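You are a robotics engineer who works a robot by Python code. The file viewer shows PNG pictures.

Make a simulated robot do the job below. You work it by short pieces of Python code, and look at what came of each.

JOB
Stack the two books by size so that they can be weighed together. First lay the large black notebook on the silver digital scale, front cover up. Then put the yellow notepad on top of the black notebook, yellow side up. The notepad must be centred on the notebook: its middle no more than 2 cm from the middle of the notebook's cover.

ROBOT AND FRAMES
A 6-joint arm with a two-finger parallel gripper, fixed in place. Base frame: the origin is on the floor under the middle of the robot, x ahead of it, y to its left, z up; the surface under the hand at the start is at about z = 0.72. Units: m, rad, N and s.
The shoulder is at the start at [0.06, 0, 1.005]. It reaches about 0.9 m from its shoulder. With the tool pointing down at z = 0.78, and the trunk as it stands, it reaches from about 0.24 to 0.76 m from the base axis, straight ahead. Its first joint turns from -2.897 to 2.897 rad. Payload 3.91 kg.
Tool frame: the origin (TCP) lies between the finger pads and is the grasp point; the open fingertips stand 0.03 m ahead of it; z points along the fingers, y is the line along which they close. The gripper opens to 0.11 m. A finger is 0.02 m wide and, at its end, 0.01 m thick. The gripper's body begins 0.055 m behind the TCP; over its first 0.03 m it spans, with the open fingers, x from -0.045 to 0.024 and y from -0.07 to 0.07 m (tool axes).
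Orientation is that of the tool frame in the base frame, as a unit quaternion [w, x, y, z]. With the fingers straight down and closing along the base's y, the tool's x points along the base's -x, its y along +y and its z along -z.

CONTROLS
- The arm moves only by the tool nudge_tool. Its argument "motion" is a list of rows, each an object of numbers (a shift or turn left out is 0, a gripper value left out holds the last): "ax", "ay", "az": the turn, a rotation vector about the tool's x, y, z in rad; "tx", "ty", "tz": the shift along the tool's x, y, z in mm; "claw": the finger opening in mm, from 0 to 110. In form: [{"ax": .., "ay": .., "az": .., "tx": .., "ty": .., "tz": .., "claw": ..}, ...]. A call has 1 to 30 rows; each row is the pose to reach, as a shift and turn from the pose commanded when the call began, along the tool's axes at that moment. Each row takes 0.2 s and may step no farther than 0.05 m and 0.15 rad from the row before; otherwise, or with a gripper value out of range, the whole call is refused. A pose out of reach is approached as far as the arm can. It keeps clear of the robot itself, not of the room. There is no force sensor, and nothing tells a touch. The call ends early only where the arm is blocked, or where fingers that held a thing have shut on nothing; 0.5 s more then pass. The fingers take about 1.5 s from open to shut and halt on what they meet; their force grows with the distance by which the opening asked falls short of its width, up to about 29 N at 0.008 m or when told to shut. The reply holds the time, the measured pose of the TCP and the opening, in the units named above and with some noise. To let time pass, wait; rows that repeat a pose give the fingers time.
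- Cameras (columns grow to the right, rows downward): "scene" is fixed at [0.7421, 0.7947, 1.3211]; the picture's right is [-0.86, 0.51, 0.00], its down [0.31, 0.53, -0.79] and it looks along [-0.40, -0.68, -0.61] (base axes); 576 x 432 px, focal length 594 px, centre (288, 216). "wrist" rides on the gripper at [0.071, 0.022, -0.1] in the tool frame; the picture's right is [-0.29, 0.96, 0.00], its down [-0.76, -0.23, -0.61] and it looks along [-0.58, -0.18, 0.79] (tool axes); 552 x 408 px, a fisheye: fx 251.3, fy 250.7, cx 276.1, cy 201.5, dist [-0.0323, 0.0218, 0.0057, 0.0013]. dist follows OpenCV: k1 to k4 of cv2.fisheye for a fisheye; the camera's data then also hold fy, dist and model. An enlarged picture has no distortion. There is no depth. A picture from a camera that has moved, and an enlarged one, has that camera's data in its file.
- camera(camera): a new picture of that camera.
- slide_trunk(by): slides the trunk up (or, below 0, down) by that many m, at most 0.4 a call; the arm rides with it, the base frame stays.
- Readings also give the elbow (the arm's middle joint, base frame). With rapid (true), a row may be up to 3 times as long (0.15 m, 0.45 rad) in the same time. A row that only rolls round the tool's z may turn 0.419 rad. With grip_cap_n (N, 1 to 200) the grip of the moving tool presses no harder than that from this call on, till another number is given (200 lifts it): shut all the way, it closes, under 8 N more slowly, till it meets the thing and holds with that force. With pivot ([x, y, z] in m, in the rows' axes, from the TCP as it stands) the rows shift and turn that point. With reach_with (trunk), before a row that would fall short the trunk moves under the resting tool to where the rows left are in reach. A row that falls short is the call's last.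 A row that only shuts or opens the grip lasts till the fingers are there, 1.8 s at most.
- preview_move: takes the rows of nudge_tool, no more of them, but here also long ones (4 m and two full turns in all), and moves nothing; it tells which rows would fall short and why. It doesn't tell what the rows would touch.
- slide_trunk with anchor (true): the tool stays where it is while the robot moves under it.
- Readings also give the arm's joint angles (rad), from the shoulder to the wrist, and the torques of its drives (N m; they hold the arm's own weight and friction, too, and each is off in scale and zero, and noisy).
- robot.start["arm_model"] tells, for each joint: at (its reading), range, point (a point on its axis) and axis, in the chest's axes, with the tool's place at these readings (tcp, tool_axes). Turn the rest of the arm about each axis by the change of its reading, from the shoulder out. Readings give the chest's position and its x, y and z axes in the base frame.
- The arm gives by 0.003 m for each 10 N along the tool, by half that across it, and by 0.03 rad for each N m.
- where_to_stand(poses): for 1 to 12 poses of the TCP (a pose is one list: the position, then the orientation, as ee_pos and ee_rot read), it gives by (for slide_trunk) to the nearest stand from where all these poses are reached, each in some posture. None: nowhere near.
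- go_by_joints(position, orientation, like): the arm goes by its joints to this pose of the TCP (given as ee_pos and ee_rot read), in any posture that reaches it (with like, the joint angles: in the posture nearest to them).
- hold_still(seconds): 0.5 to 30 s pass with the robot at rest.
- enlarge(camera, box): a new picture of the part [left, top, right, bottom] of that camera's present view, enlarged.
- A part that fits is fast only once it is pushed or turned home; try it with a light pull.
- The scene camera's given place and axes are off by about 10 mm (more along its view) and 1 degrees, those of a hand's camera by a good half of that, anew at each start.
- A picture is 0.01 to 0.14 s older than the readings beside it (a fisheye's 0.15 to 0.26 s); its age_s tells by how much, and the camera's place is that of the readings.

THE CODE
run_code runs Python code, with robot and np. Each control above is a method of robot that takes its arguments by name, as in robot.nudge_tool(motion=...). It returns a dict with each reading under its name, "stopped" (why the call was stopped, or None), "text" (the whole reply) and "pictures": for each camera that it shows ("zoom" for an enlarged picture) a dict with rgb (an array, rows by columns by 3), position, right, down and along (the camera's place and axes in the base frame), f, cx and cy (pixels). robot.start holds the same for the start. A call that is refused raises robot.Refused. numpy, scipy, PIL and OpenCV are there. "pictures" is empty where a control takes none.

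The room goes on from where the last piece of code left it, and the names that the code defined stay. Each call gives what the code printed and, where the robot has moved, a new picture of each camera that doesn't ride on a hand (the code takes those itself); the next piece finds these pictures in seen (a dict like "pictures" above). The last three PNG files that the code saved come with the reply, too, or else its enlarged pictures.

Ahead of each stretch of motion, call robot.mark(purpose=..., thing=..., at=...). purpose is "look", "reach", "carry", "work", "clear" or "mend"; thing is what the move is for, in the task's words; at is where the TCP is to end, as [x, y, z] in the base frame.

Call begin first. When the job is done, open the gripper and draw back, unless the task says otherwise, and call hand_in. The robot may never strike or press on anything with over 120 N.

Request:
begin()

```text
The code runs in /workdir/runs/start0.
time: 0.0
ee_pos: [0.3822, 0.2766, 0.9163]
ee_rot: [0.0, -0.001, 1.0, -0.001]
gripper_width: 0.1101
joint angles: [-0.709, 0.536, 0.0, 1.623, 0.0, 0.983, 0.707]
joint torques: [0.32, -12.89, -1.06, -6.9, -0.1, 0.05, 0.04]
elbow: [0.1816, 0.1055, 1.3339]
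trunk travel left (down, up): [-0.445, 0.145]
chest position: [0.0014, 0.0007, 1.0048]
chest axes: [[1.0, 0.0004, -0.0005], [-0.0004, 1.0, -0.0011], [0.0005, 0.0011, 1.0]]
at 0 s; pictures: scene
```

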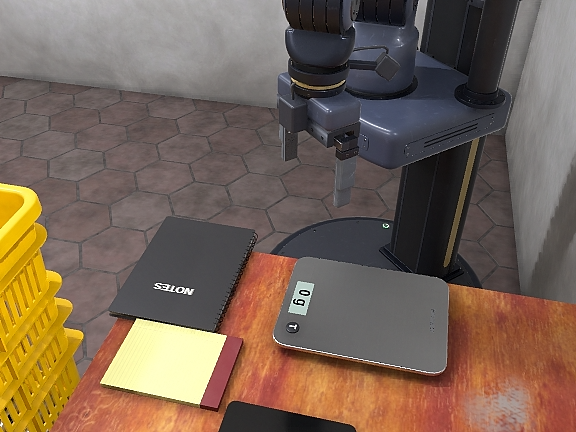

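```python
from PIL import Image
import cv2, json
s=robot.start
print({k:(v if k!='pictures' else None) for k,v in s.items()})
for k,p in s['pictures'].items():
    print(k,{a:b for a,b in p.items() if a!='rgb'})
w=robot.camera(camera='wrist')
p=w['pictures']['wrist']
print({a:b for a,b in p.items() if a!='rgb'})
W0=p
Image.fromarray(p['rgb']).resize((1104,816),Image.LANCZOS).save('w0.png')
S0=s['pictures']['scene']
Image.fromarray(S0['rgb']).resize((1152,864),Image.LANCZOS).save('s0.png')
z=robot.enlarge(camera='scene',box=[80,200,300,420])
Z0=z['pictures']['zoom']
print({a:b for a,b in Z0.items() if a!='rgb'},Z0['rgb'].shape)
Image.fromarray(Z0['rgb']).save('z0.png')
```

```text
{'stopped': None, 'text': 'time: 0.0\nee_pos: [0.3822, 0.2766, 0.9163]\nee_rot: [0.0, -0.001, 1.0, -0.001]\ngripper_width: 0.1101\njoint angles: [-0.709, 0.536, 0.0, 1.623, 0.0, 0.983, 0.707]\njoint torques: [0.32, -12.89, -1.06, -6.9, -0.1, 0.05, 0.04]\nelbow: [0.1816, 0.1055, 1.3339]\ntrunk travel left (down, up): [-0.445, 0.145]\nchest position: [0.0014, 0.0007, 1.0048]\nchest axes: [[1.0, 0.0004, -0.0005], [-0.0004, 1.0, -0.0011], [0.0005, 0.0011, 1.0]]', 'time': 0.0, 'ee_pos': [0.3822, 0.2766, 0.9163], 'ee_rot': [0.0, -0.001, 1.0, -0.001], 'gripper_width': 0.1101, 'joint angles': [-0.709, 0.536, 0.0, 1.623, 0.0, 0.983, 0.707], 'joint torques': [0.32, -12.89, -1.06, -6.9, -0.1, 0.05, 0.04], 'elbow': [0.1816, 0.1055, 1.3339], 'trunk travel left (down, up)': [-0.445, 0.145], 'chest position': [0.0014, 0.0007, 1.0048], 'chest axes': [[1.0, 0.0004, -0.0005], [-0.0004, 1.0, -0.0011], [0.0005, 0.0011, 1.0]], 'pictures': None, 'arm_model': {'at': [-0.70808, 0.53582, 0.0, 1.62368, 0.0, 0.9821, 0.70756], 'range': [[-2.86234, 2.86234], [-1.46608, 2.05949], [0.0, 0.0], [0.03491, 2.6529], [-2.86234, 2.86234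], [-2.00713, 2.00713], [-3.00197, 3.00197]], 'point': [[0.0596, -0.0009, -0.1654], [0.0595, -0.0011, 0.0002], [0.1018, 0.0351, 0.0941], [0.181, 0.1026, 0.3287], [0.2363, 0.15, 0.2441], [0.3807, 0.2737, 0.1174], [0.3807, 0.2738, 0.0474]], 'axis': [[0.0005, 0.0011, -1.0], [-0.6503, 0.7597, 0.0005], [0.0, 0.0, 0.0], [-0.6503, 0.7597, 0.0005], [0.632, 0.5414, -0.5545], [-0.6503, 0.7596, 0.0005], [0.0004, 0.001, -1.0]], 'slides': [False, False, False, False, False, False, False], 'tcp': [0.3808, 0.2739, -0.0876], 'tool_axes': [[-1.0, -0.0005, -0.0004], [-0.0005, 1.0, 0.001], [0.0004, 0.001, -1.0]]}}
scene {'position': array([0.7421, 0.7947, 1.3211]), 'right': array([-0.859,  0.512,  0.   ]), 'down': array([ 0.314 ,  0.5267, -0.7899]), 'along': array([-0.4044, -0.6785, -0.6132]), 'f': 593.5, 'cx': 288.0, 'cy': 216.0, 'age_s': 0.119}
wrist {'position': array([0.3107, 0.2984, 1.0161]), 'right': array([ 0.2893,  0.9572, -0.0015]), 'down': array([ 0.761, -0.229,  0.607]), 'along': array([ 0.5807, -0.1768, -0.7947]), 'f': 251.3, 'cx': 276.1, 'cy': 201.5, 'fy': 250.7, 'dist': array([-0.0323,  0.0218,  0.0057,  0.0013]), 'model': 'fisheye', 'age_s': 0.219}
{'position': array([0.3107, 0.2984, 1.0161]), 'right': array([ 0.2893,  0.9572, -0.0015]), 'down': array([ 0.761, -0.229,  0.607]), 'along': array([ 0.5807, -0.1768, -0.7947]), 'f': 251.3, 'cx': 276.1, 'cy': 201.5, 'fy': 250.7, 'dist': array([-0.0323,  0.0218,  0.0057,  0.0013]), 'model': 'fisheye', 'age_s': 0.219}
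{'position': array([0.7421, 0.7947, 1.3211]), 'right': array([-0.859,  0.512,  0.   ]), 'down': array([ 0.314 ,  0.5267, -0.7899]), 'along': array([-0.4044, -0.6785, -0.6132]), 'f': 1165.3, 'cx': 480.4, 'cy': 31.4, 'age_s': 0.119} (432, 576, 3)
at 0 s; pictures: w0.png, s0.png, z0.png
```

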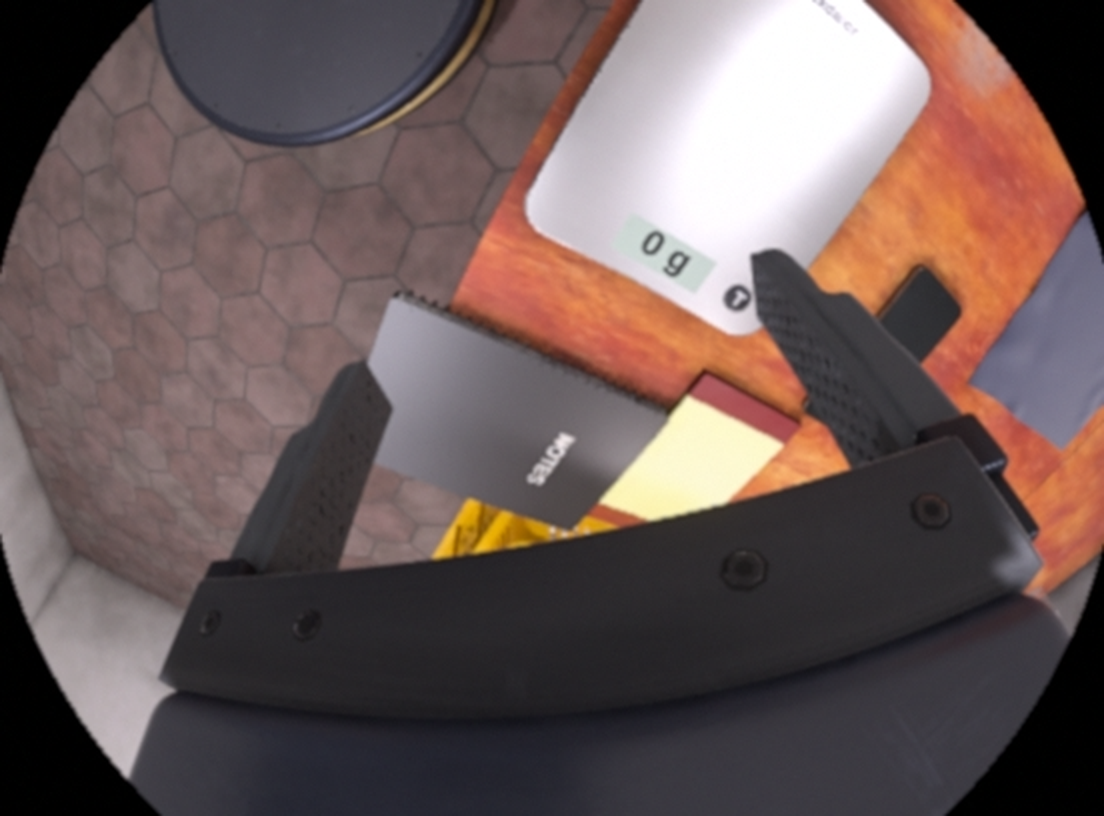

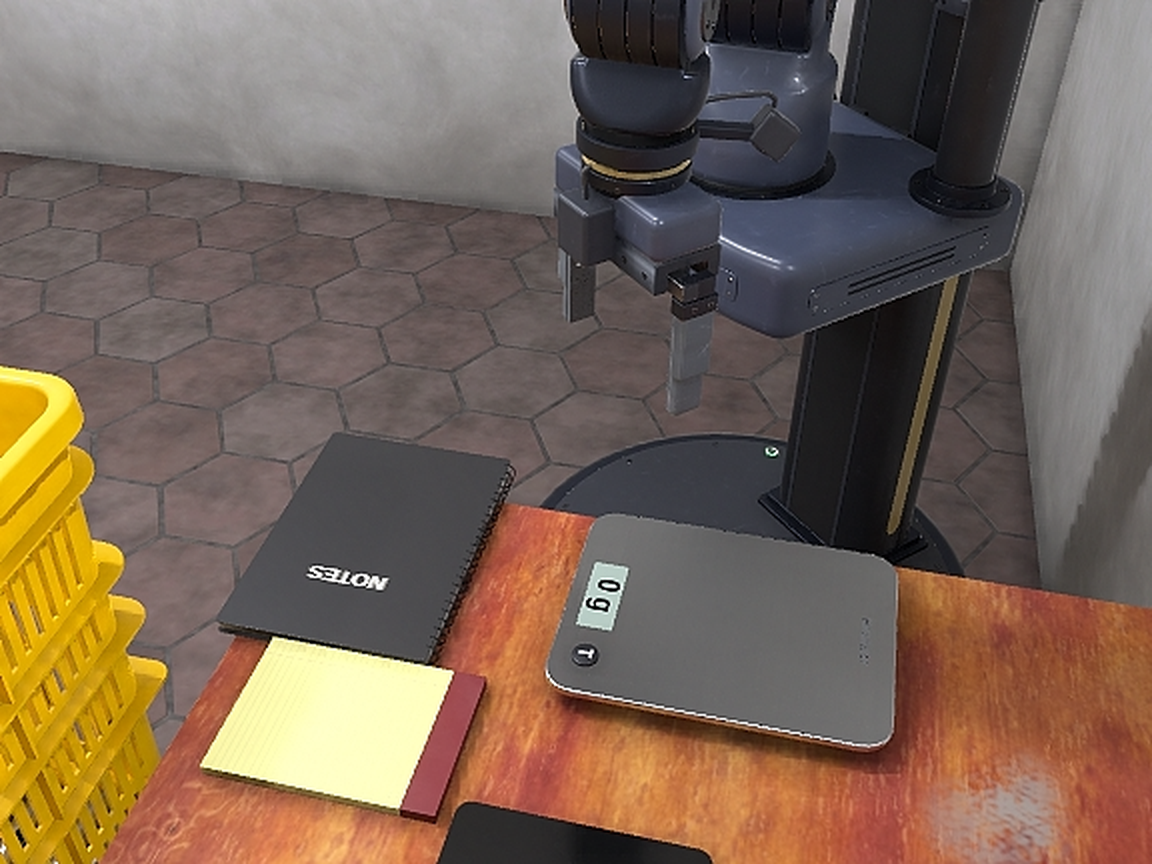

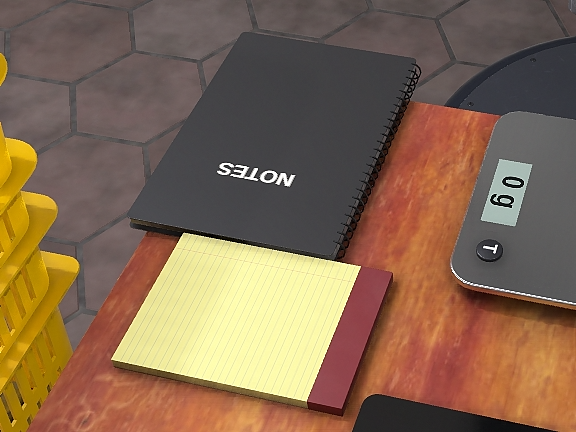

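```python
def zoom(cam,box,name=None,scale=2):
    z=robot.enlarge(camera=cam,box=box)['pictures']['zoom']
    if name:
        im=Image.fromarray(z['rgb']); im=im.resize((im.width*scale,im.height*scale),Image.LANCZOS); im.save(name)
    return z
Za=zoom('scene',[90,300,250,420],'za.png')
Zb=zoom('scene',[140,200,280,305],'zb.png')
Zc=zoom('scene',[260,240,460,390],'zc.png')
for z in (Za,Zb,Zc): print(z['f'],z['cx'],z['cy'],z['rgb'].shape)
```

```text
2136.4 712.8 -302.4 (432, 576, 3)
2441.6 608.9 65.8 (432, 576, 3)
1709.2 80.6 -69.1 (432, 576, 3)
at 0 s; pictures: za.png, zb.png, zc.png
```

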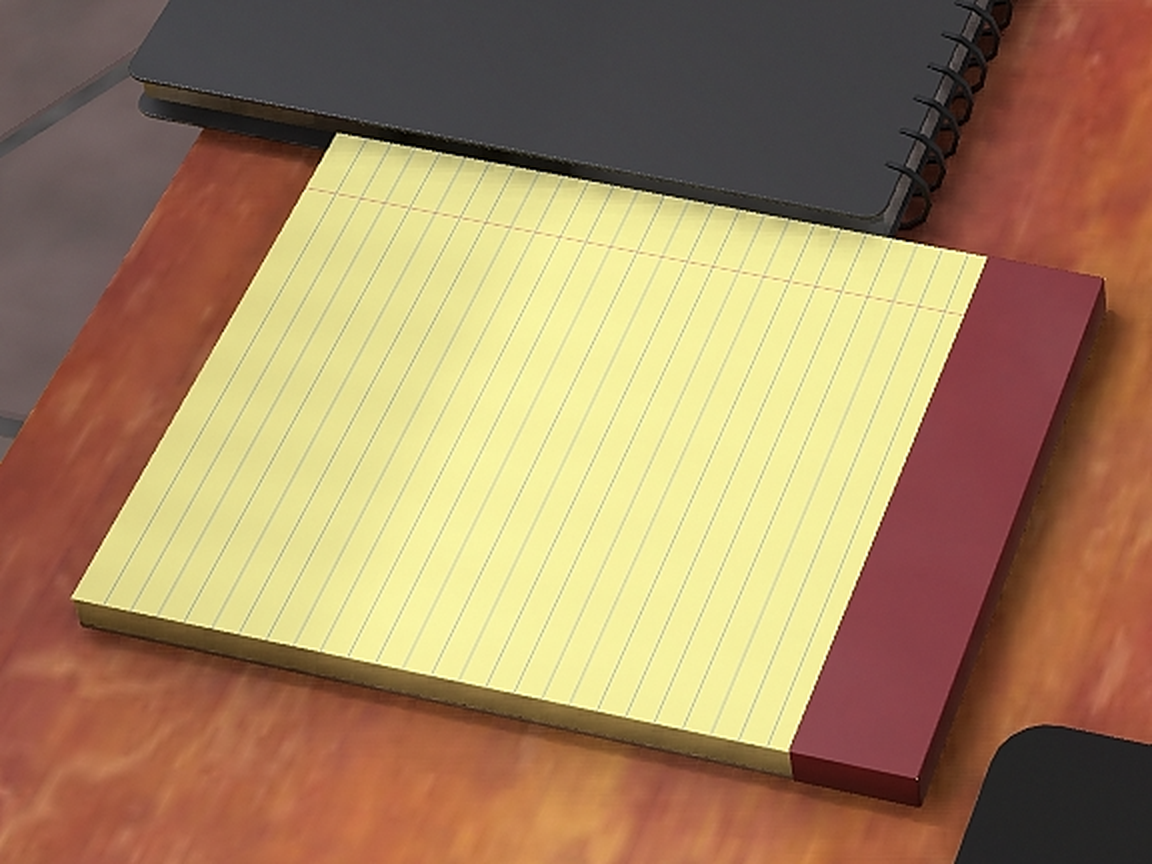

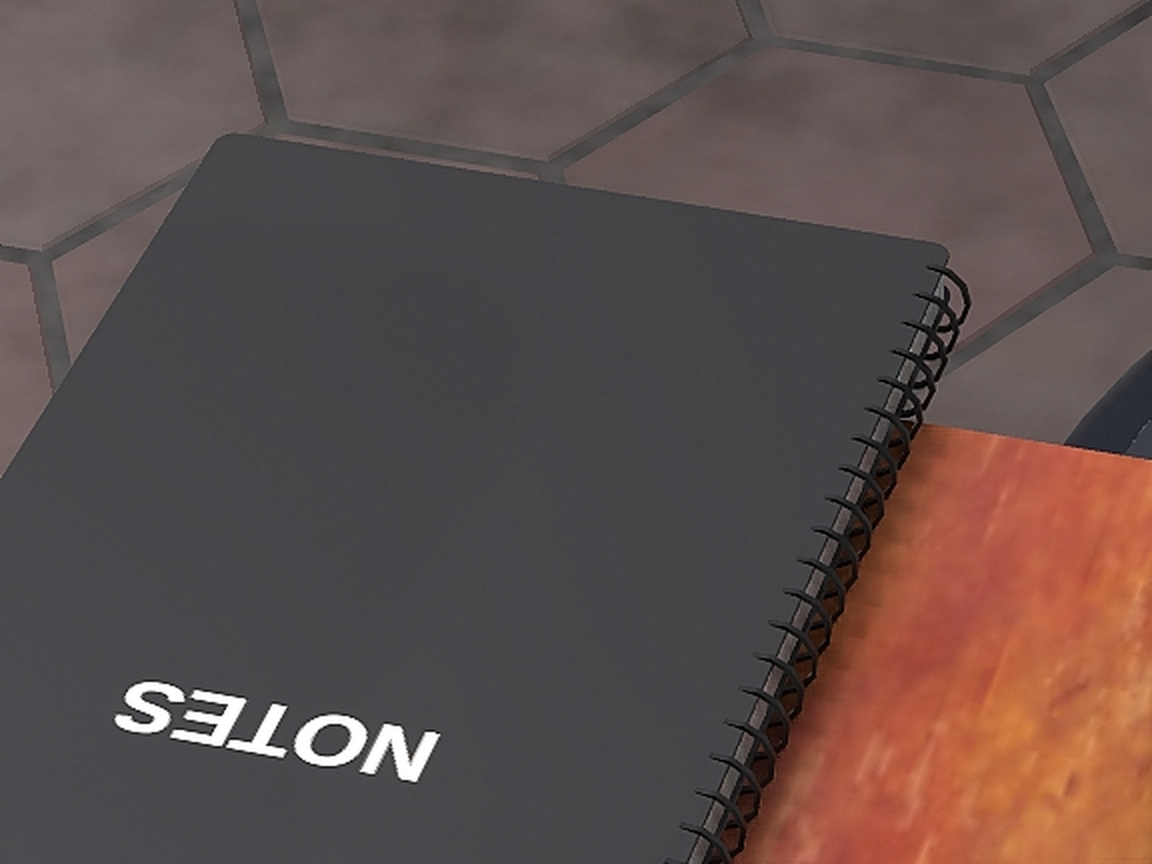

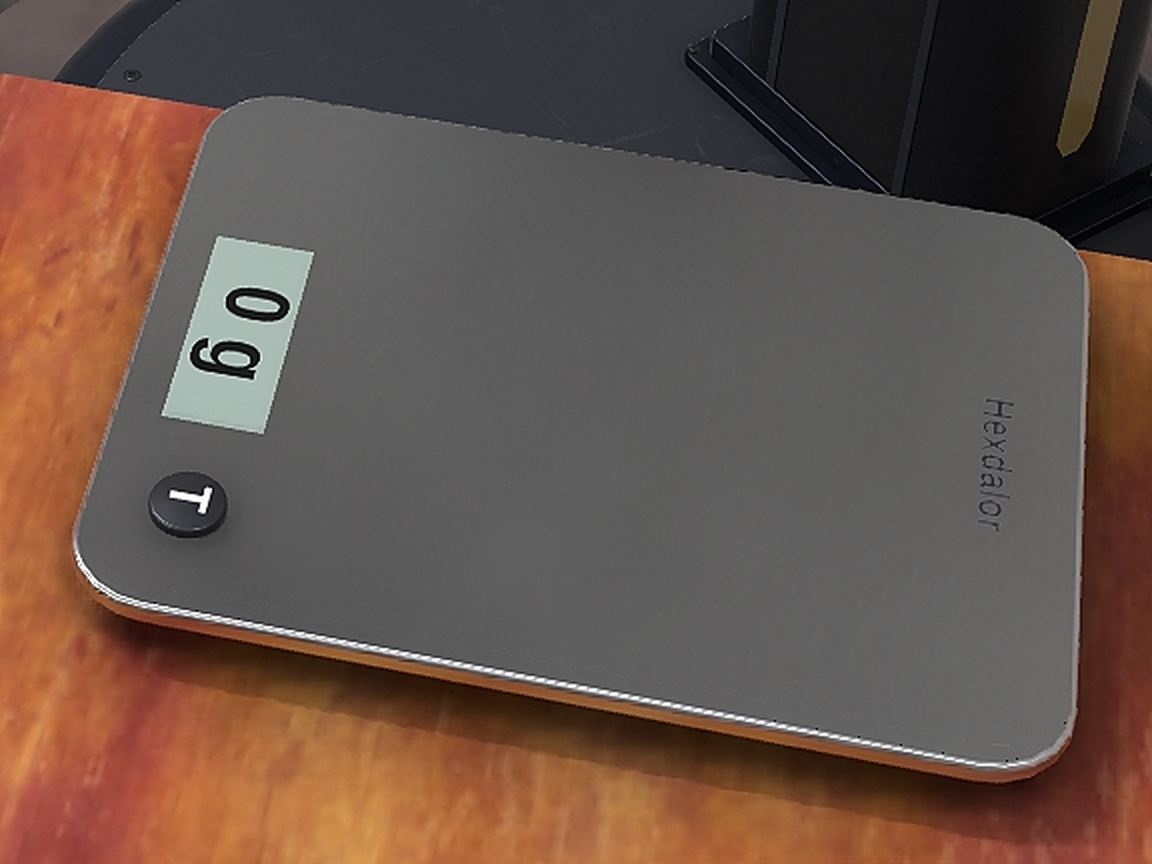

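```python
Wa=zoom('wrist',[170,120,420,290],'wa.png')
Wb=zoom('wrist',[250,0,480,180],'wb.png')
Wc=zoom('wrist',[330,80,550,260],'wc.png')
for z in (Wa,Wb,Wc): print({a:b for a,b in z.items() if a!='rgb'},z['rgb'].shape)
```

```text
{'position': array([0.3107, 0.2984, 1.0161]), 'right': array([ 0.2893,  0.9572, -0.0015]), 'down': array([ 0.761, -0.229,  0.607]), 'along': array([ 0.5807, -0.1768, -0.7947]), 'f': 474.8, 'cx': 225.5, 'cy': 267.1, 'age_s': 0.219} (552, 552, 3)
{'position': array([0.3107, 0.2984, 1.0161]), 'right': array([ 0.2893,  0.9572, -0.0015]), 'down': array([ 0.761, -0.229,  0.607]), 'along': array([ 0.5807, -0.1768, -0.7947]), 'f': 242.0, 'cx': 33.0, 'cy': 518.7, 'age_s': 0.219} (552, 552, 3)
{'position': array([0.3107, 0.2984, 1.0161]), 'right': array([ 0.2893,  0.9572, -0.0015]), 'down': array([ 0.761, -0.229,  0.607]), 'along': array([ 0.5807, -0.1768, -0.7947]), 'f': 215.3, 'cx': 90.1, 'cy': 461.6, 'age_s': 0.219} (552, 552, 3)
at 0 s; pictures: wa.png, wb.png, wc.png
```

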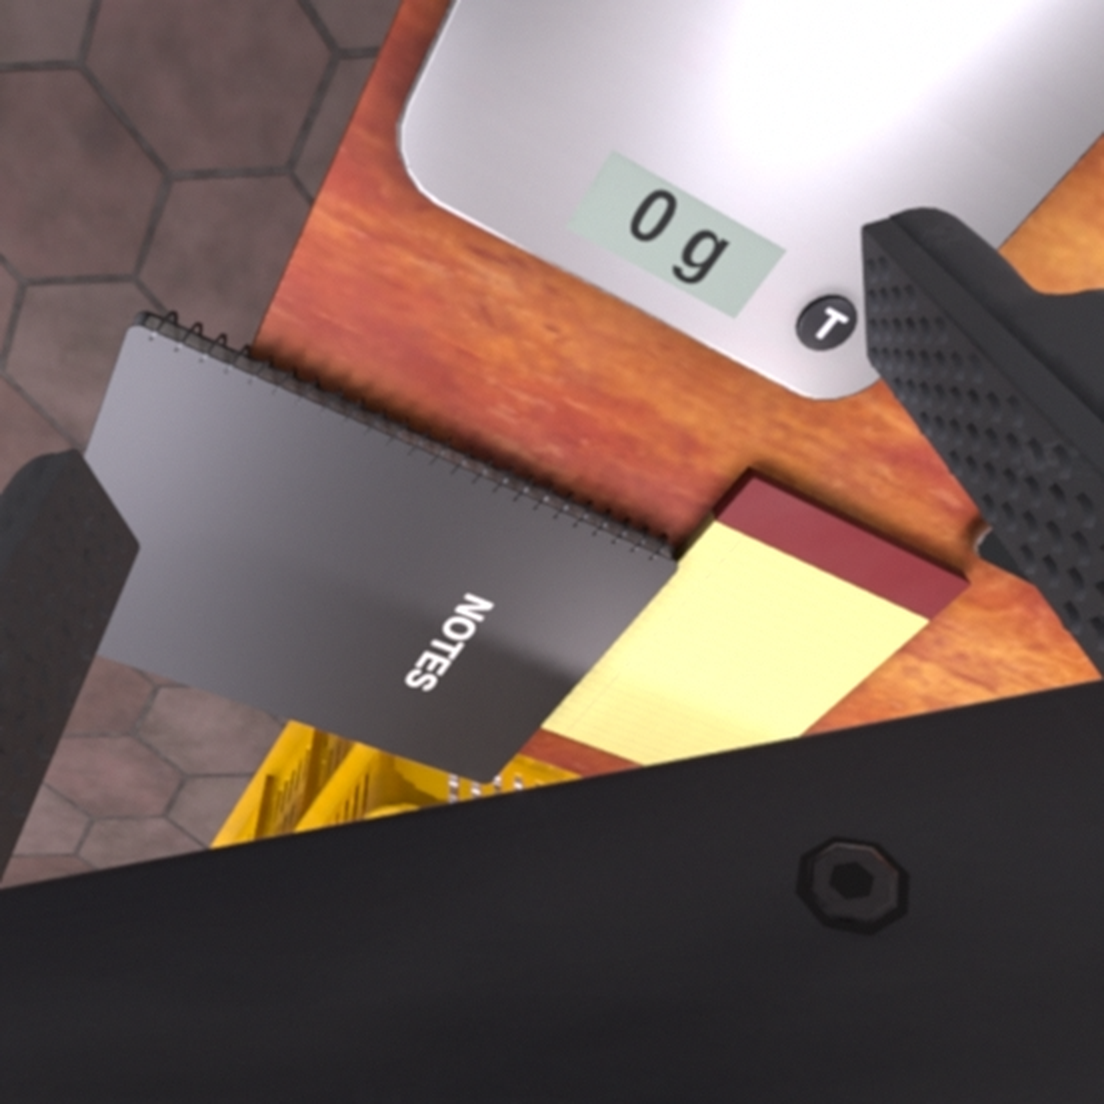

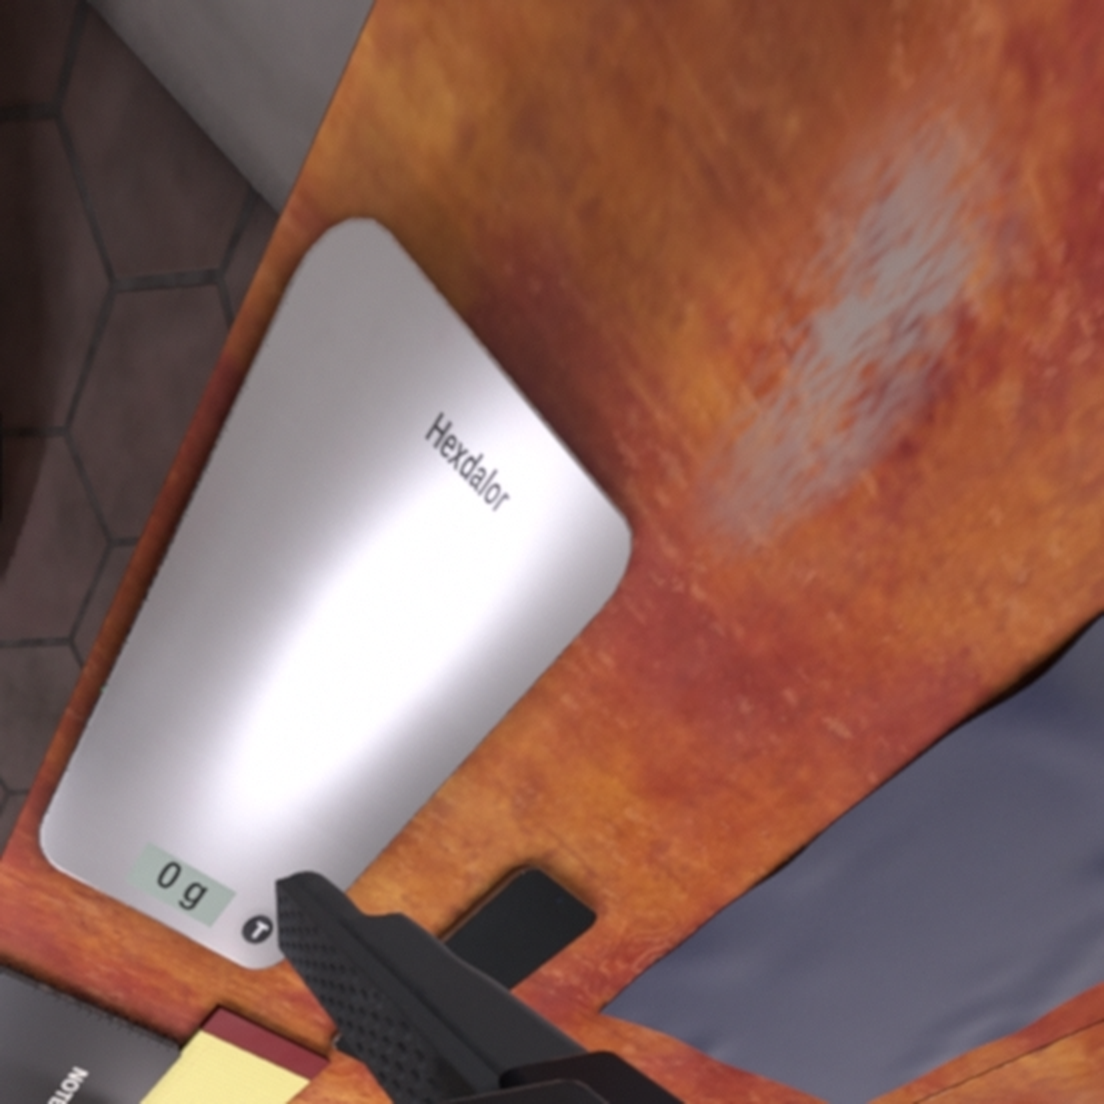

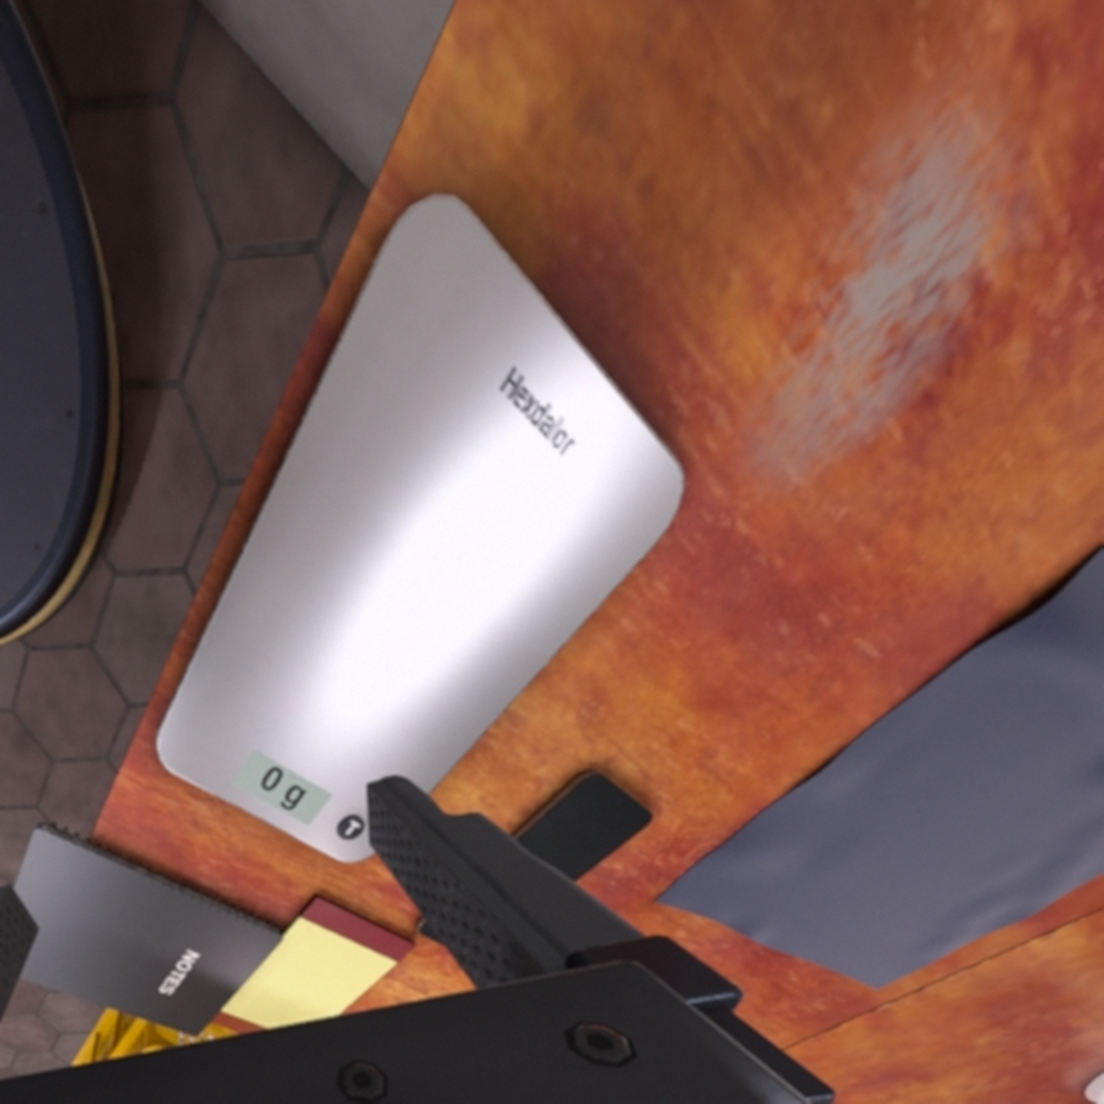

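```python
np.set_printoptions(precision=4,suppress=True,linewidth=160)
def ray(p,u,v):
    if p.get('model')=='fisheye':
        K=np.array([[p['f'],0,p['cx']],[0,p['fy'],p['cy']],[0,0,1]])
        x,y=cv2.fisheye.undistortPoints(np.array([[[u,v]]],float),K,np.array(p['dist'],float))[0,0]
    else:
        x,y=(u-p['cx'])/p['f'],(v-p['cy'])/p['f']
    d=x*np.array(p['right'])+y*np.array(p['down'])+np.array(p['along'])
    return np.array(p['position']),d/np.linalg.norm(d)
def tri(rays):
    A=np.zeros((3,3));b=np.zeros(3)
    for o,d in rays:
        M=np.eye(3)-np.outer(d,d);A+=M;b+=M@o
    X=np.linalg.solve(A,b)
    return X,[np.linalg.norm(np.cross(X-o,d)) for o,d in rays]
def onz(p,u,v,z):
    o,d=ray(p,u,v);return o+d*(z-o[2])/d[2]
M={ # 2x px
 'pad_red_near':((Za,1104,278),(Wa,752,472)),
 'pad_red_far':((Za,919,778),(Wa,968,582)),
 'pad_ry_near':((Za,987,256),(Wa,714,519)),
 'pad_ry_far':((Za,790,752),(Wa,928,621)),
 'pad_y_near':((Za,337,134),(Wa,542,727)),
 'disp1':((Zc,218,236),(Wa,567,224)),
 'disp2':((Zc,314,252),(Wa,613,150)),
 'disp3':((Zc,264,434),(Wa,786,250)),
 'disp4':((Zc,161,415),(Wa,736,318)),
 'T':((Zc,188,500),(Wa,828,323)),
 'nb_sp_out':((Zb,950,245),(Wa,130,322)),
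 'nb_sp_in':((Za,884,220),(Wa,680,563)),
 'nb_open_in':((Za,124,77),(Wa,490,787)),
 'H':((Zc,1000,401),(Wb,433,425)),
}
for k,(a,b) in M.items():
    X,e=tri([ray(a[0],a[1]/2,a[2]/2),ray(b[0],b[1]/2,b[2]/2)])
    print(k,X,np.round(e,4))
```

```text
pad_red_near [0.5295 0.3412 0.7321] [0.0081 0.0081]
pad_red_far [0.6028 0.417  0.7346] [0.0067 0.0067]
pad_ry_near [0.5459 0.3259 0.7324] [0.0074 0.0074]
pad_ry_far [0.6189 0.4023 0.7351] [0.0062 0.0062]
pad_y_near [0.6376 0.2387 0.7334] [0.0053 0.0053]
disp1 [0.4191 0.2962 0.742 ] [0.0091 0.0091]
disp2 [0.4022 0.313  0.7432] [0.0091 0.0091]
disp3 [0.4443 0.3567 0.744 ] [0.0087 0.0087]
disp4 [0.4618 0.3402 0.7438] [0.0086 0.0086]
T [0.4704 0.3666 0.7462] [0.0087 0.0087]
nb_sp_out [0.4122 0.1526 0.7287] [0.0073 0.0073]
nb_sp_in [0.5598 0.311  0.7357] [0.0064 0.0064]
nb_open_in [0.6676 0.2067 0.736 ] [0.0044 0.0044]
H [0.2925 0.4339 0.7502] [0.0111 0.0111]
at 0 s; pictures: none, as the robot has not moved
```

```python
def proj(p,X):
    d=np.array(X)-np.array(p['position'])
    x,y,z=d@np.array(p['right']),d@np.array(p['down']),d@np.array(p['along'])
    if p.get('model')=='fisheye':
        r=np.hypot(x,y);th=np.arctan2(r,z);k=p['dist']
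        td=th*(1+k[0]*th**2+k[1]*th**4+k[2]*th**6+k[3]*th**8)
        return np.array([p['cx']+p['f']*td*x/r,p['cy']+p['fy']*td*y/r])
    return np.array([p['cx']+p['f']*x/z,p['cy']+p['f']*y/z])
from scipy.spatial.transform import Rotation as Rot
def q2R(q): return Rot.from_quat([q[1],q[2],q[3],q[0]]).as_matrix()
def R2q(R):
    q=Rot.from_matrix(R).as_quat(); return [float(q[3]),float(q[0]),float(q[1]),float(q[2])]
Zf=zoom('scene',[255,115,385,213])
P0=np.array(s['ee_pos']);R0=q2R(s['ee_rot'])
def draw(p,pts,name,scale=2):
    im=cv2.resize(p['rgb'],None,fx=scale,fy=scale,interpolation=cv2.INTER_CUBIC).copy()
    for X in pts:
        u,v=proj(p,X)*scale
        cv2.circle(im,(int(round(u)),int(round(v))),3,(0,255,0),1)
    Image.fromarray(im).save(name)
tips=[P0+R0@np.array([x,y,0.03]) for x in(-.01,.01) for y in(-.065,-.055,.055,.065)]
draw(Zf,tips,'zf.png')
Wf=zoom('wrist',[150,80,430,300])
draw(Wf,tips,'wf.png')
print([proj(Zf,t)*2 for t in tips]);print([proj(Wf,t)*2 for t in tips])
print(w['text'])
```

```text
[array([306.071 , 411.0993]), array([339.9036, 441.6738]), array([753.8776, 815.7825]), array([795.7801, 853.6498]), array([416.5453, 375.2788]), array([450.9652, 405.2441]), array([871.6527, 771.487 ]), array([914.186 , 808.5157])]
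[array([199.5104, 621.2697]), array([242.4326, 610.3064]), array([783.664 , 472.0632]), array([840.1553, 457.634 ]), array([148.5277, 544.7172]), array([194.1283, 532.0333]), array([775.5369, 370.3137]), array([836.9141, 353.2415])]
taken
at 0 s; pictures: zf.png, wf.png
```

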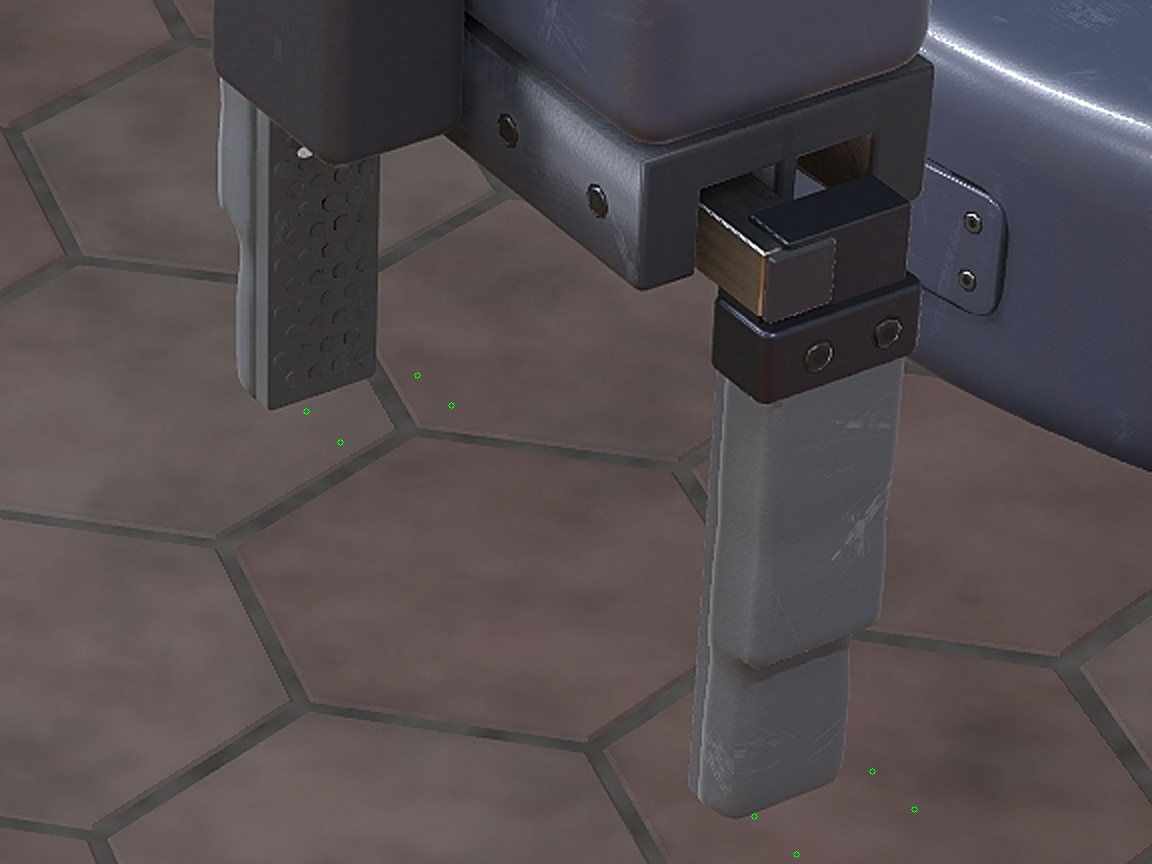

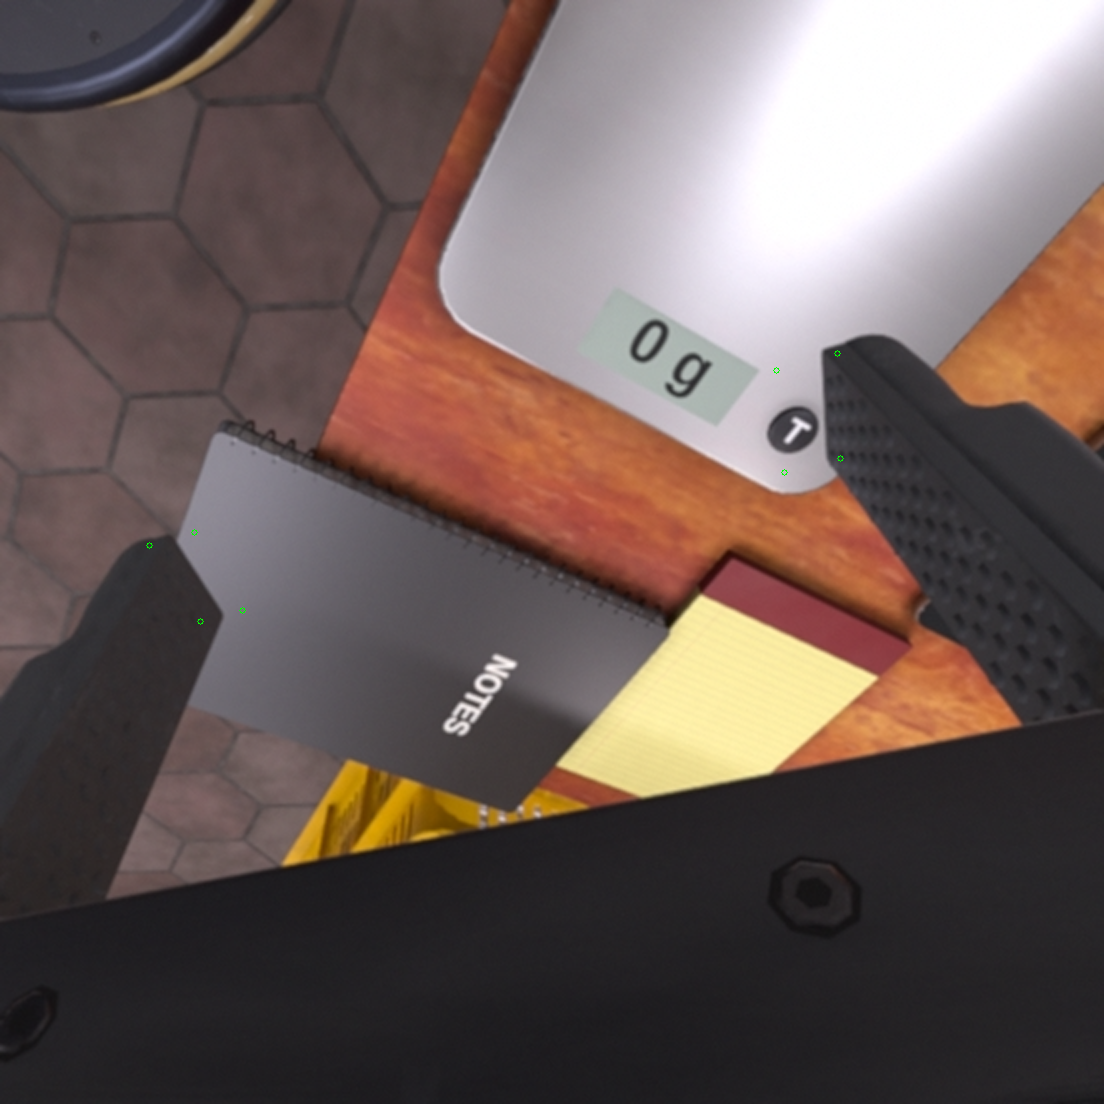

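```python
from scipy.optimize import least_squares
def camR(p):
    R=np.array([p['right'],p['down'],p['along']],float).T
    U,_,Vt=np.linalg.svd(R);return U@Vt
def iswrist(p): return np.linalg.norm(np.array(p['position'])-S0['position'])>0.01
def corr(p,c):
    # c: 12 params (scene dt,dr ; wrist dt,dr) in camera axes
    k=c[6:12] if iswrist(p) else c[:6]
    R=camR(p);R2=R@Rot.from_rotvec(k[3:]).as_matrix()
    q=dict(p);q['position']=np.array(p['position'])+R@k[:3]
    q['right'],q['down'],q['along']=R2.T
    return q
OBS={k:[(a[0],a[1]/2,a[2]/2) for a in v] for k,v in M.items()}
# finger obs: (pic,u,v,P,R,sx,y)
FO=[(Zf,271/2,410/2,P0,R0,-1,-.055),(Zf,375/2,376/2,P0,R0,1,-.055),(Zf,688/2,790/2,P0,R0,-1,.055),
    (Wf,223/2,614/2,P0,R0,-1,-.055),(Wf,171/2,535/2,P0,R0,1,-.055),(Wf,828/2,457/2,P0,R0,-1,.055),(Wf,822/2,351/2,P0,R0,1,.055)]
GROUPS={'pad':'pad_','disp':'disp','nb':'nb_'}
def grp(k):
    if k.startswith('pad_'):return 0
    if k.startswith('disp') or k=='H' or k.startswith('sc_'):return 1
    if k.startswith('nb_'):return 2
    if k.startswith('tb_'):return 3
    if k.startswith('fl_'):return -1
    return None
def BA(verbose=True):
    keys=list(OBS)
    X0=[tri([ray(*o) for o in OBS[k]])[0] for k in keys]
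    x0=np.r_[np.zeros(12),0.03,0.0095,0.73,0.74,0.733,0.72,np.ravel(X0)]
    def res(x,show=False):
        c=x[:12];tz,hw=x[12:14];zs=x[14:18];X=x[18:].reshape(-1,3)
        r=list(c/np.array([.008,.008,.02,.015,.015,.015,.005,.005,.012,.009,.009,.009]))
        r+=[(tz-.03)/.001,(hw-.0095)/.001,(zs[3]-.72)/.05]
        cache={}
        def C(p):
            if id(p) not in cache: cache[id(p)]=corr(p,c)
            return cache[id(p)]
        for k,Xi in zip(keys,X):
            e=[]
            for p,u,v in OBS[k]:
                sg=(0.003 if iswrist(p) else 0.0007)*p['f']
                d=(proj(C(p),Xi)-[u,v])/sg;r+=list(d);e+=list(d)
            g=grp(k)
            if g is not None: r.append((Xi[2]-(zs[g] if g>=0 else 0))/0.0004)
            if show: print(k,Xi,np.round(e,1))
        for p,u,v,P,R,sx,y in FO:
            sg=(0.003 if iswrist(p) else 0.001)*p['f']
            d=(proj(C(p),P+R@np.array([sx*hw,y,tz]))-[u,v])/sg;r+=list(d)
            if show: print('finger',np.round(d,1))
        return np.array(r)
    o=least_squares(res,x0,loss='soft_l1',f_scale=2,x_scale=0.01)
    cov=np.linalg.inv(o.jac.T@o.jac)
    if verbose:
        res(o.x,True);print('cal',o.x[:18]);print('sd',np.sqrt(np.diag(cov))[:18])
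    return o.x[:12],dict(zip(keys,o.x[18:].reshape(-1,3))),o.x[14:18]
CAL,PT,ZS=BA()
d=lambda a,b:np.linalg.norm(PT[a]-PT[b])
print(d('pad_red_near','pad_red_far'),d('pad_ry_near','pad_ry_far'),d('pad_red_near','pad_y_near'),d('nb_sp_out','nb_sp_in'),d('nb_sp_in','nb_open_in'))
```

```text
pad_red_near [0.5246 0.3407 0.7298] [ 0.5  0.  -0.2  1.1]
pad_red_far [0.5974 0.4143 0.7298] [-0.2 -0.2  0.6 -0.2]
pad_ry_near [0.5402 0.3256 0.7298] [ 0.2  0.  -0.1  0.4]
pad_ry_far [0.6129 0.3996 0.7298] [-0.3 -0.1  0.3 -0.7]
pad_y_near [0.629  0.2398 0.73  ] [-0.   0.5 -0.9 -0.4]
disp1 [0.4163 0.2984 0.7412] [ 0.5 -0.  -0.2  0.6]
disp2 [0.3999 0.3147 0.7413] [-0.2  0.1 -0.  -0.2]
disp3 [0.4412 0.3566 0.7412] [-0.2 -0.3  0.5 -0.1]
disp4 [0.4581 0.3402 0.7413] [ 0.2  0.  -0.1  0.3]
T [0.4668 0.3657 0.7428] [ 0.2  0.1 -0.2  0.3]
nb_sp_out [0.4093 0.1642 0.7336] [ 0.   0.4 -0.3 -0. ]
nb_sp_in [0.5534 0.3114 0.7334] [-0.1 -0.3  0.5 -0.1]
nb_open_in [0.6581 0.2095 0.7335] [-0.   0.  -0.  -0.2]
H [0.2918 0.4353 0.7414] [-0.1  0.4 -0.2 -0.2]
finger [-0.1 -0.3]
finger [-0.3 -0.3]
finger [-0.  0.]
finger [-0.1 -0.2]
finger [ 0.3 -0.4]
finger [-0.3  0.2]
finger [ 0.3 -0. ]
cal [-0.0011 -0.0064  0.0055 -0.0134  0.0157 -0.0012 -0.0013 -0.0013  0.0153 -0.0025 -0.0001  0.0024  0.03    0.0092  0.7298  0.7413  0.7335  0.72  ]
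sd [0.0041 0.0041 0.0051 0.0053 0.0053 0.0041 0.0011 0.0009 0.0009 0.0042 0.0069 0.0033 0.001  0.0002 0.0022 0.0019 0.0023 0.05  ]
0.10348387112237968 0.10369005816401713 0.14519996982922642 0.20600772610393878 0.1460650957877923
at 0 s; pictures: none, as the robot has not moved
```

```python
def oz(p,u,v,z): return onz(corr(p,CAL),u/2,v/2,z)
def below(p,top,u,v):
    o,dd=ray(corr(p,CAL),u/2,v/2)
    t=((top-o)[:2]@dd[:2])/(dd[:2]@dd[:2]);return o+t*dd
print('pad bottom',below(Za,PT['pad_red_far'],920,806))
c4=oz(Za,71,599,ZS[0]);print(c4,below(Za,c4,80,627))
print('nb bottom',below(Za,PT['nb_open_in'],134,113))
zt=0.7205
E=[oz(Zb,925,424,zt),oz(Zb,1150,460,zt),oz(Zc,2,73,zt),oz(Zc,1150,261,zt)]
F=[oz(Za,203,128,zt),oz(Za,0,464,zt)]
print(E,F)
U=(E[0]-E[3]);U/=np.linalg.norm(U);V=np.array([-U[1],U[0],0]);print(U,V,np.degrees(np.arctan2(V[1],V[0])))
uv=lambda X:np.array([X@U,X@V,X[2]])
for k in PT:print(k,uv(PT[k]))
print('c4',uv(c4));print([uv(e) for e in E+F])
print('nb_open_out',uv(oz(Zb,219,130,ZS[2])))
for nm,px in dict(near1=(400,114),near2=(950,205),far1=(200,617),far2=(900,751),disp1=(185,195),disp2=(90,490),back1=(1087,300),back2=(1078,680)).items():
    print(nm,uv(oz(Zc,*px,ZS[1])))
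print('phone',uv(oz(Za,1100,733,0.729)),uv(oz(Za,970,825,0.729)))
def top(p,z,name,u0=-.3,u1=.5,v0=.2,v1=.9,ppm=1400):
    q=corr(p,CAL)
    us=np.arange(u0,u1,1/ppm);vs=np.arange(v1,v0,-1/ppm)
    G=us[None,:,None]*U+vs[:,None,None]*V+np.array([0,0,z])-q['position']
    x,y,zz=G@q['right'],G@q['down'],G@q['along']
    if q.get('model')=='fisheye':
        r=np.hypot(x,y);th=np.arctan2(r,zz);k=q['dist'];td=th*(1+k[0]*th**2+k[1]*th**4+k[2]*th**6+k[3]*th**8)
        mx,my=q['cx']+q['f']*td*x/r,q['cy']+q['fy']*td*y/r
    else: mx,my=q['cx']+q['f']*x/zz,q['cy']+q['f']*y/zz
    im=cv2.remap(p['rgb'],(mx-.5).astype('f4'),(my-.5).astype('f4'),cv2.INTER_CUBIC)
    if name: Image.fromarray(im).save(name)
    return im
top(S0,0.725,'t0.png');top(W0,0.725,'t1.png');
```

```text
pad bottom [0.5976 0.4142 0.7219]
[0.7014 0.3128 0.7298] [0.7013 0.3128 0.7222]
nb bottom [0.658  0.2096 0.7238]
[array([0.4307, 0.1925, 0.7205]), array([0.4002, 0.2221, 0.7205]), array([0.4216, 0.2009, 0.7205]), array([0.2117, 0.4066, 0.7205])] [array([0.6478, 0.2165, 0.7205]), array([0.7027, 0.2722, 0.7205])]
[ 0.7151 -0.699   0.    ] [0.699  0.7151 0.    ] 45.65511944891141
pad_red_near [0.137  0.6103 0.7298]
pad_red_far [0.1376 0.7138 0.7298]
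pad_ry_near [0.1587 0.6105 0.7298]
pad_ry_far [0.159  0.7142 0.7298]
pad_y_near [0.2822 0.6111 0.73  ]
disp1 [0.0891 0.5044 0.7412]
disp2 [0.066  0.5046 0.7413]
disp3 [0.0662 0.5634 0.7412]
disp4 [0.0898 0.5635 0.7413]
T [0.0782 0.5878 0.7428]
nb_sp_out [0.178  0.4035 0.7336]
nb_sp_in [0.1781 0.6095 0.7334]
nb_open_in [0.3242 0.6099 0.7335]
H [-0.0955  0.5152  0.7414]
c4 [0.2829 0.7139 0.7298]
[array([0.1734, 0.4387, 0.7205]), array([0.1309, 0.4385, 0.7205]), array([0.1611, 0.4384, 0.7205]), array([-0.1328,  0.4387,  0.7205]), array([0.3119, 0.6077, 0.7205]), array([0.3122, 0.6858, 0.7205])]
nb_open_out [0.3242 0.4029 0.7335]
near1 [0.0542 0.4519 0.7413]
near2 [-0.0815  0.4526  0.7413]
far1 [0.069  0.6177 0.7413]
far2 [-0.0789  0.6182  0.7413]
disp1 [0.1001 0.4927 0.7413]
disp2 [0.1003 0.5888 0.7413]
back1 [-0.1145  0.4775  0.7413]
back2 [-0.1145  0.5912  0.7413]
phone [0.1122 0.699  0.729 ] [0.1273 0.7196 0.729 ]
at 0 s; pictures: t0.png, t1.png
```

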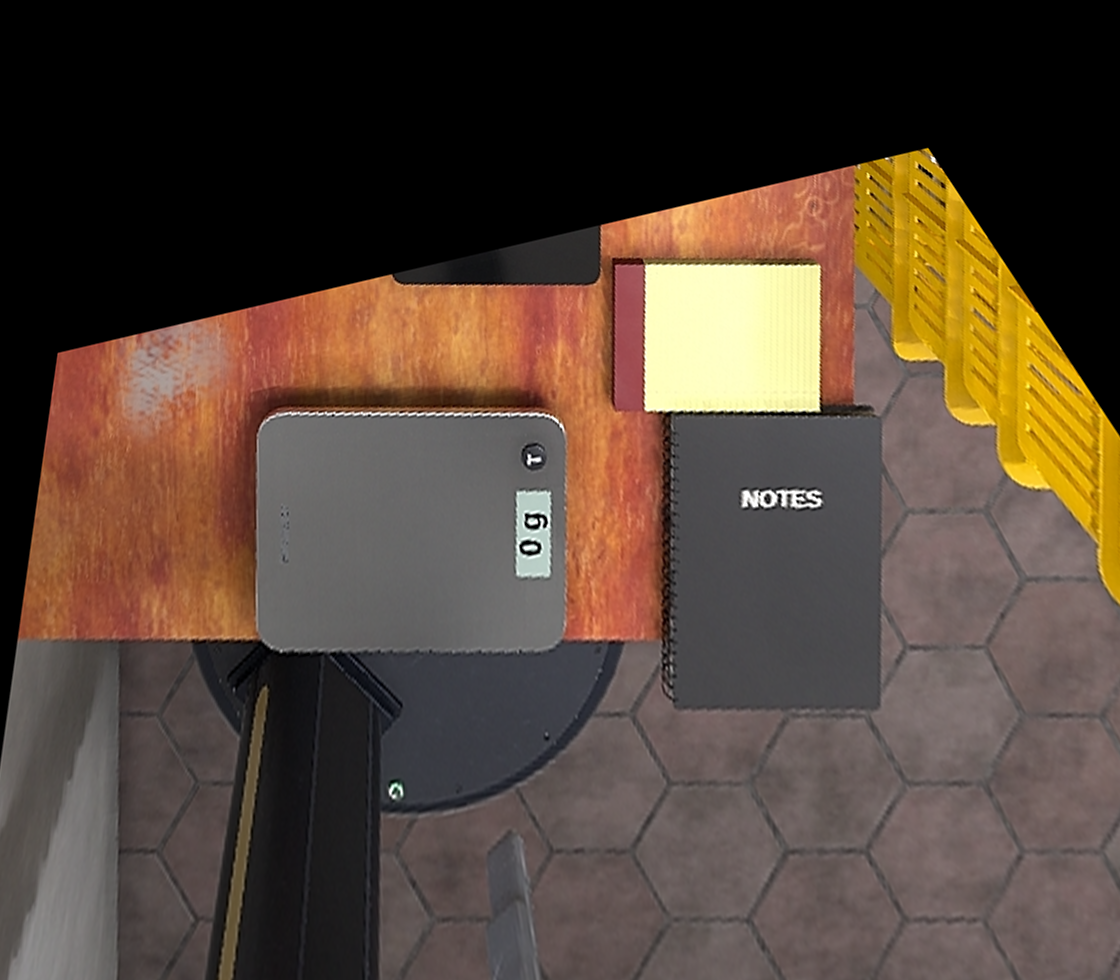

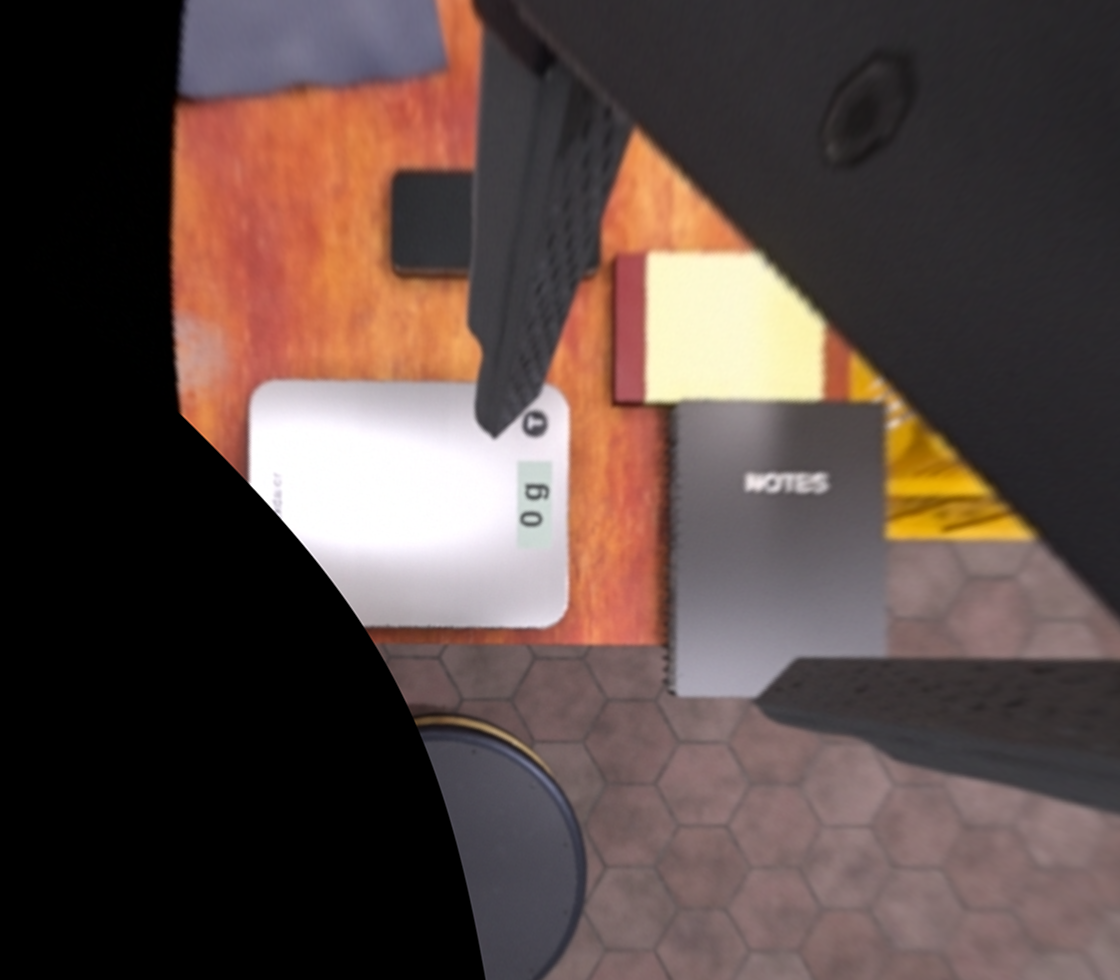

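```python
Zv=np.array([0,0,1.])
def W(u,v,z): return u*U+v*V+z*Zv
def Rside(yaw=0,pitch=0):
    R=np.array([-U,Zv,V]).T
    R=Rot.from_rotvec(-U*np.radians(pitch)).as_matrix()@R
    return Rot.from_rotvec(Zv*np.radians(yaw)).as_matrix()@R
print(Rside(0,90),np.linalg.det(Rside()))
pose=lambda P,R:[float(a) for a in P]+R2q(R)
for yaw in (-20,-10,0,10,20,30,40):
    g=pose(W(.25,.404,.728),Rside(yaw));pl=pose(W(-.024,.42,.748),Rside(yaw))
    print(yaw,'| g',robot.where_to_stand(poses=[g])['text'],'| p',robot.where_to_stand(poses=[pl])['text'],'| both',robot.where_to_stand(poses=[g,pl,pose(W(-.024,.38,.748),Rside(yaw)),pose(W(.25,.36,.728),Rside(yaw))])['text'])
print(robot.where_to_stand(poses=[pose(W(.21,.662,.753),Rside(0,90)),pose(W(.21,.662,.80),Rside(0,90))])['text'])
```

```text
[[-0.7151  0.699   0.    ]
 [ 0.699   0.7151  0.    ]
 [-0.      0.     -1.    ]] 1.0000000000000002
-20 | g by: 0.0 | p by: 0.0 | both by: 0.1
-10 | g by: 0.0 | p by: 0.1 | both by: 0.1
0 | g by: 0.0 | p by: -0.4 | both by: None
10 | g by: 0.0 | p by: -0.4 | both by: None
20 | g by: 0.0 | p by: 0.1 | both by: None
30 | g by: 0.0 | p by: 0.0 | both by: 0.1
40 | g by: 0.0 | p by: 0.0 | both by: -0.1
by: 0.0
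at 0 s; pictures: scene
```

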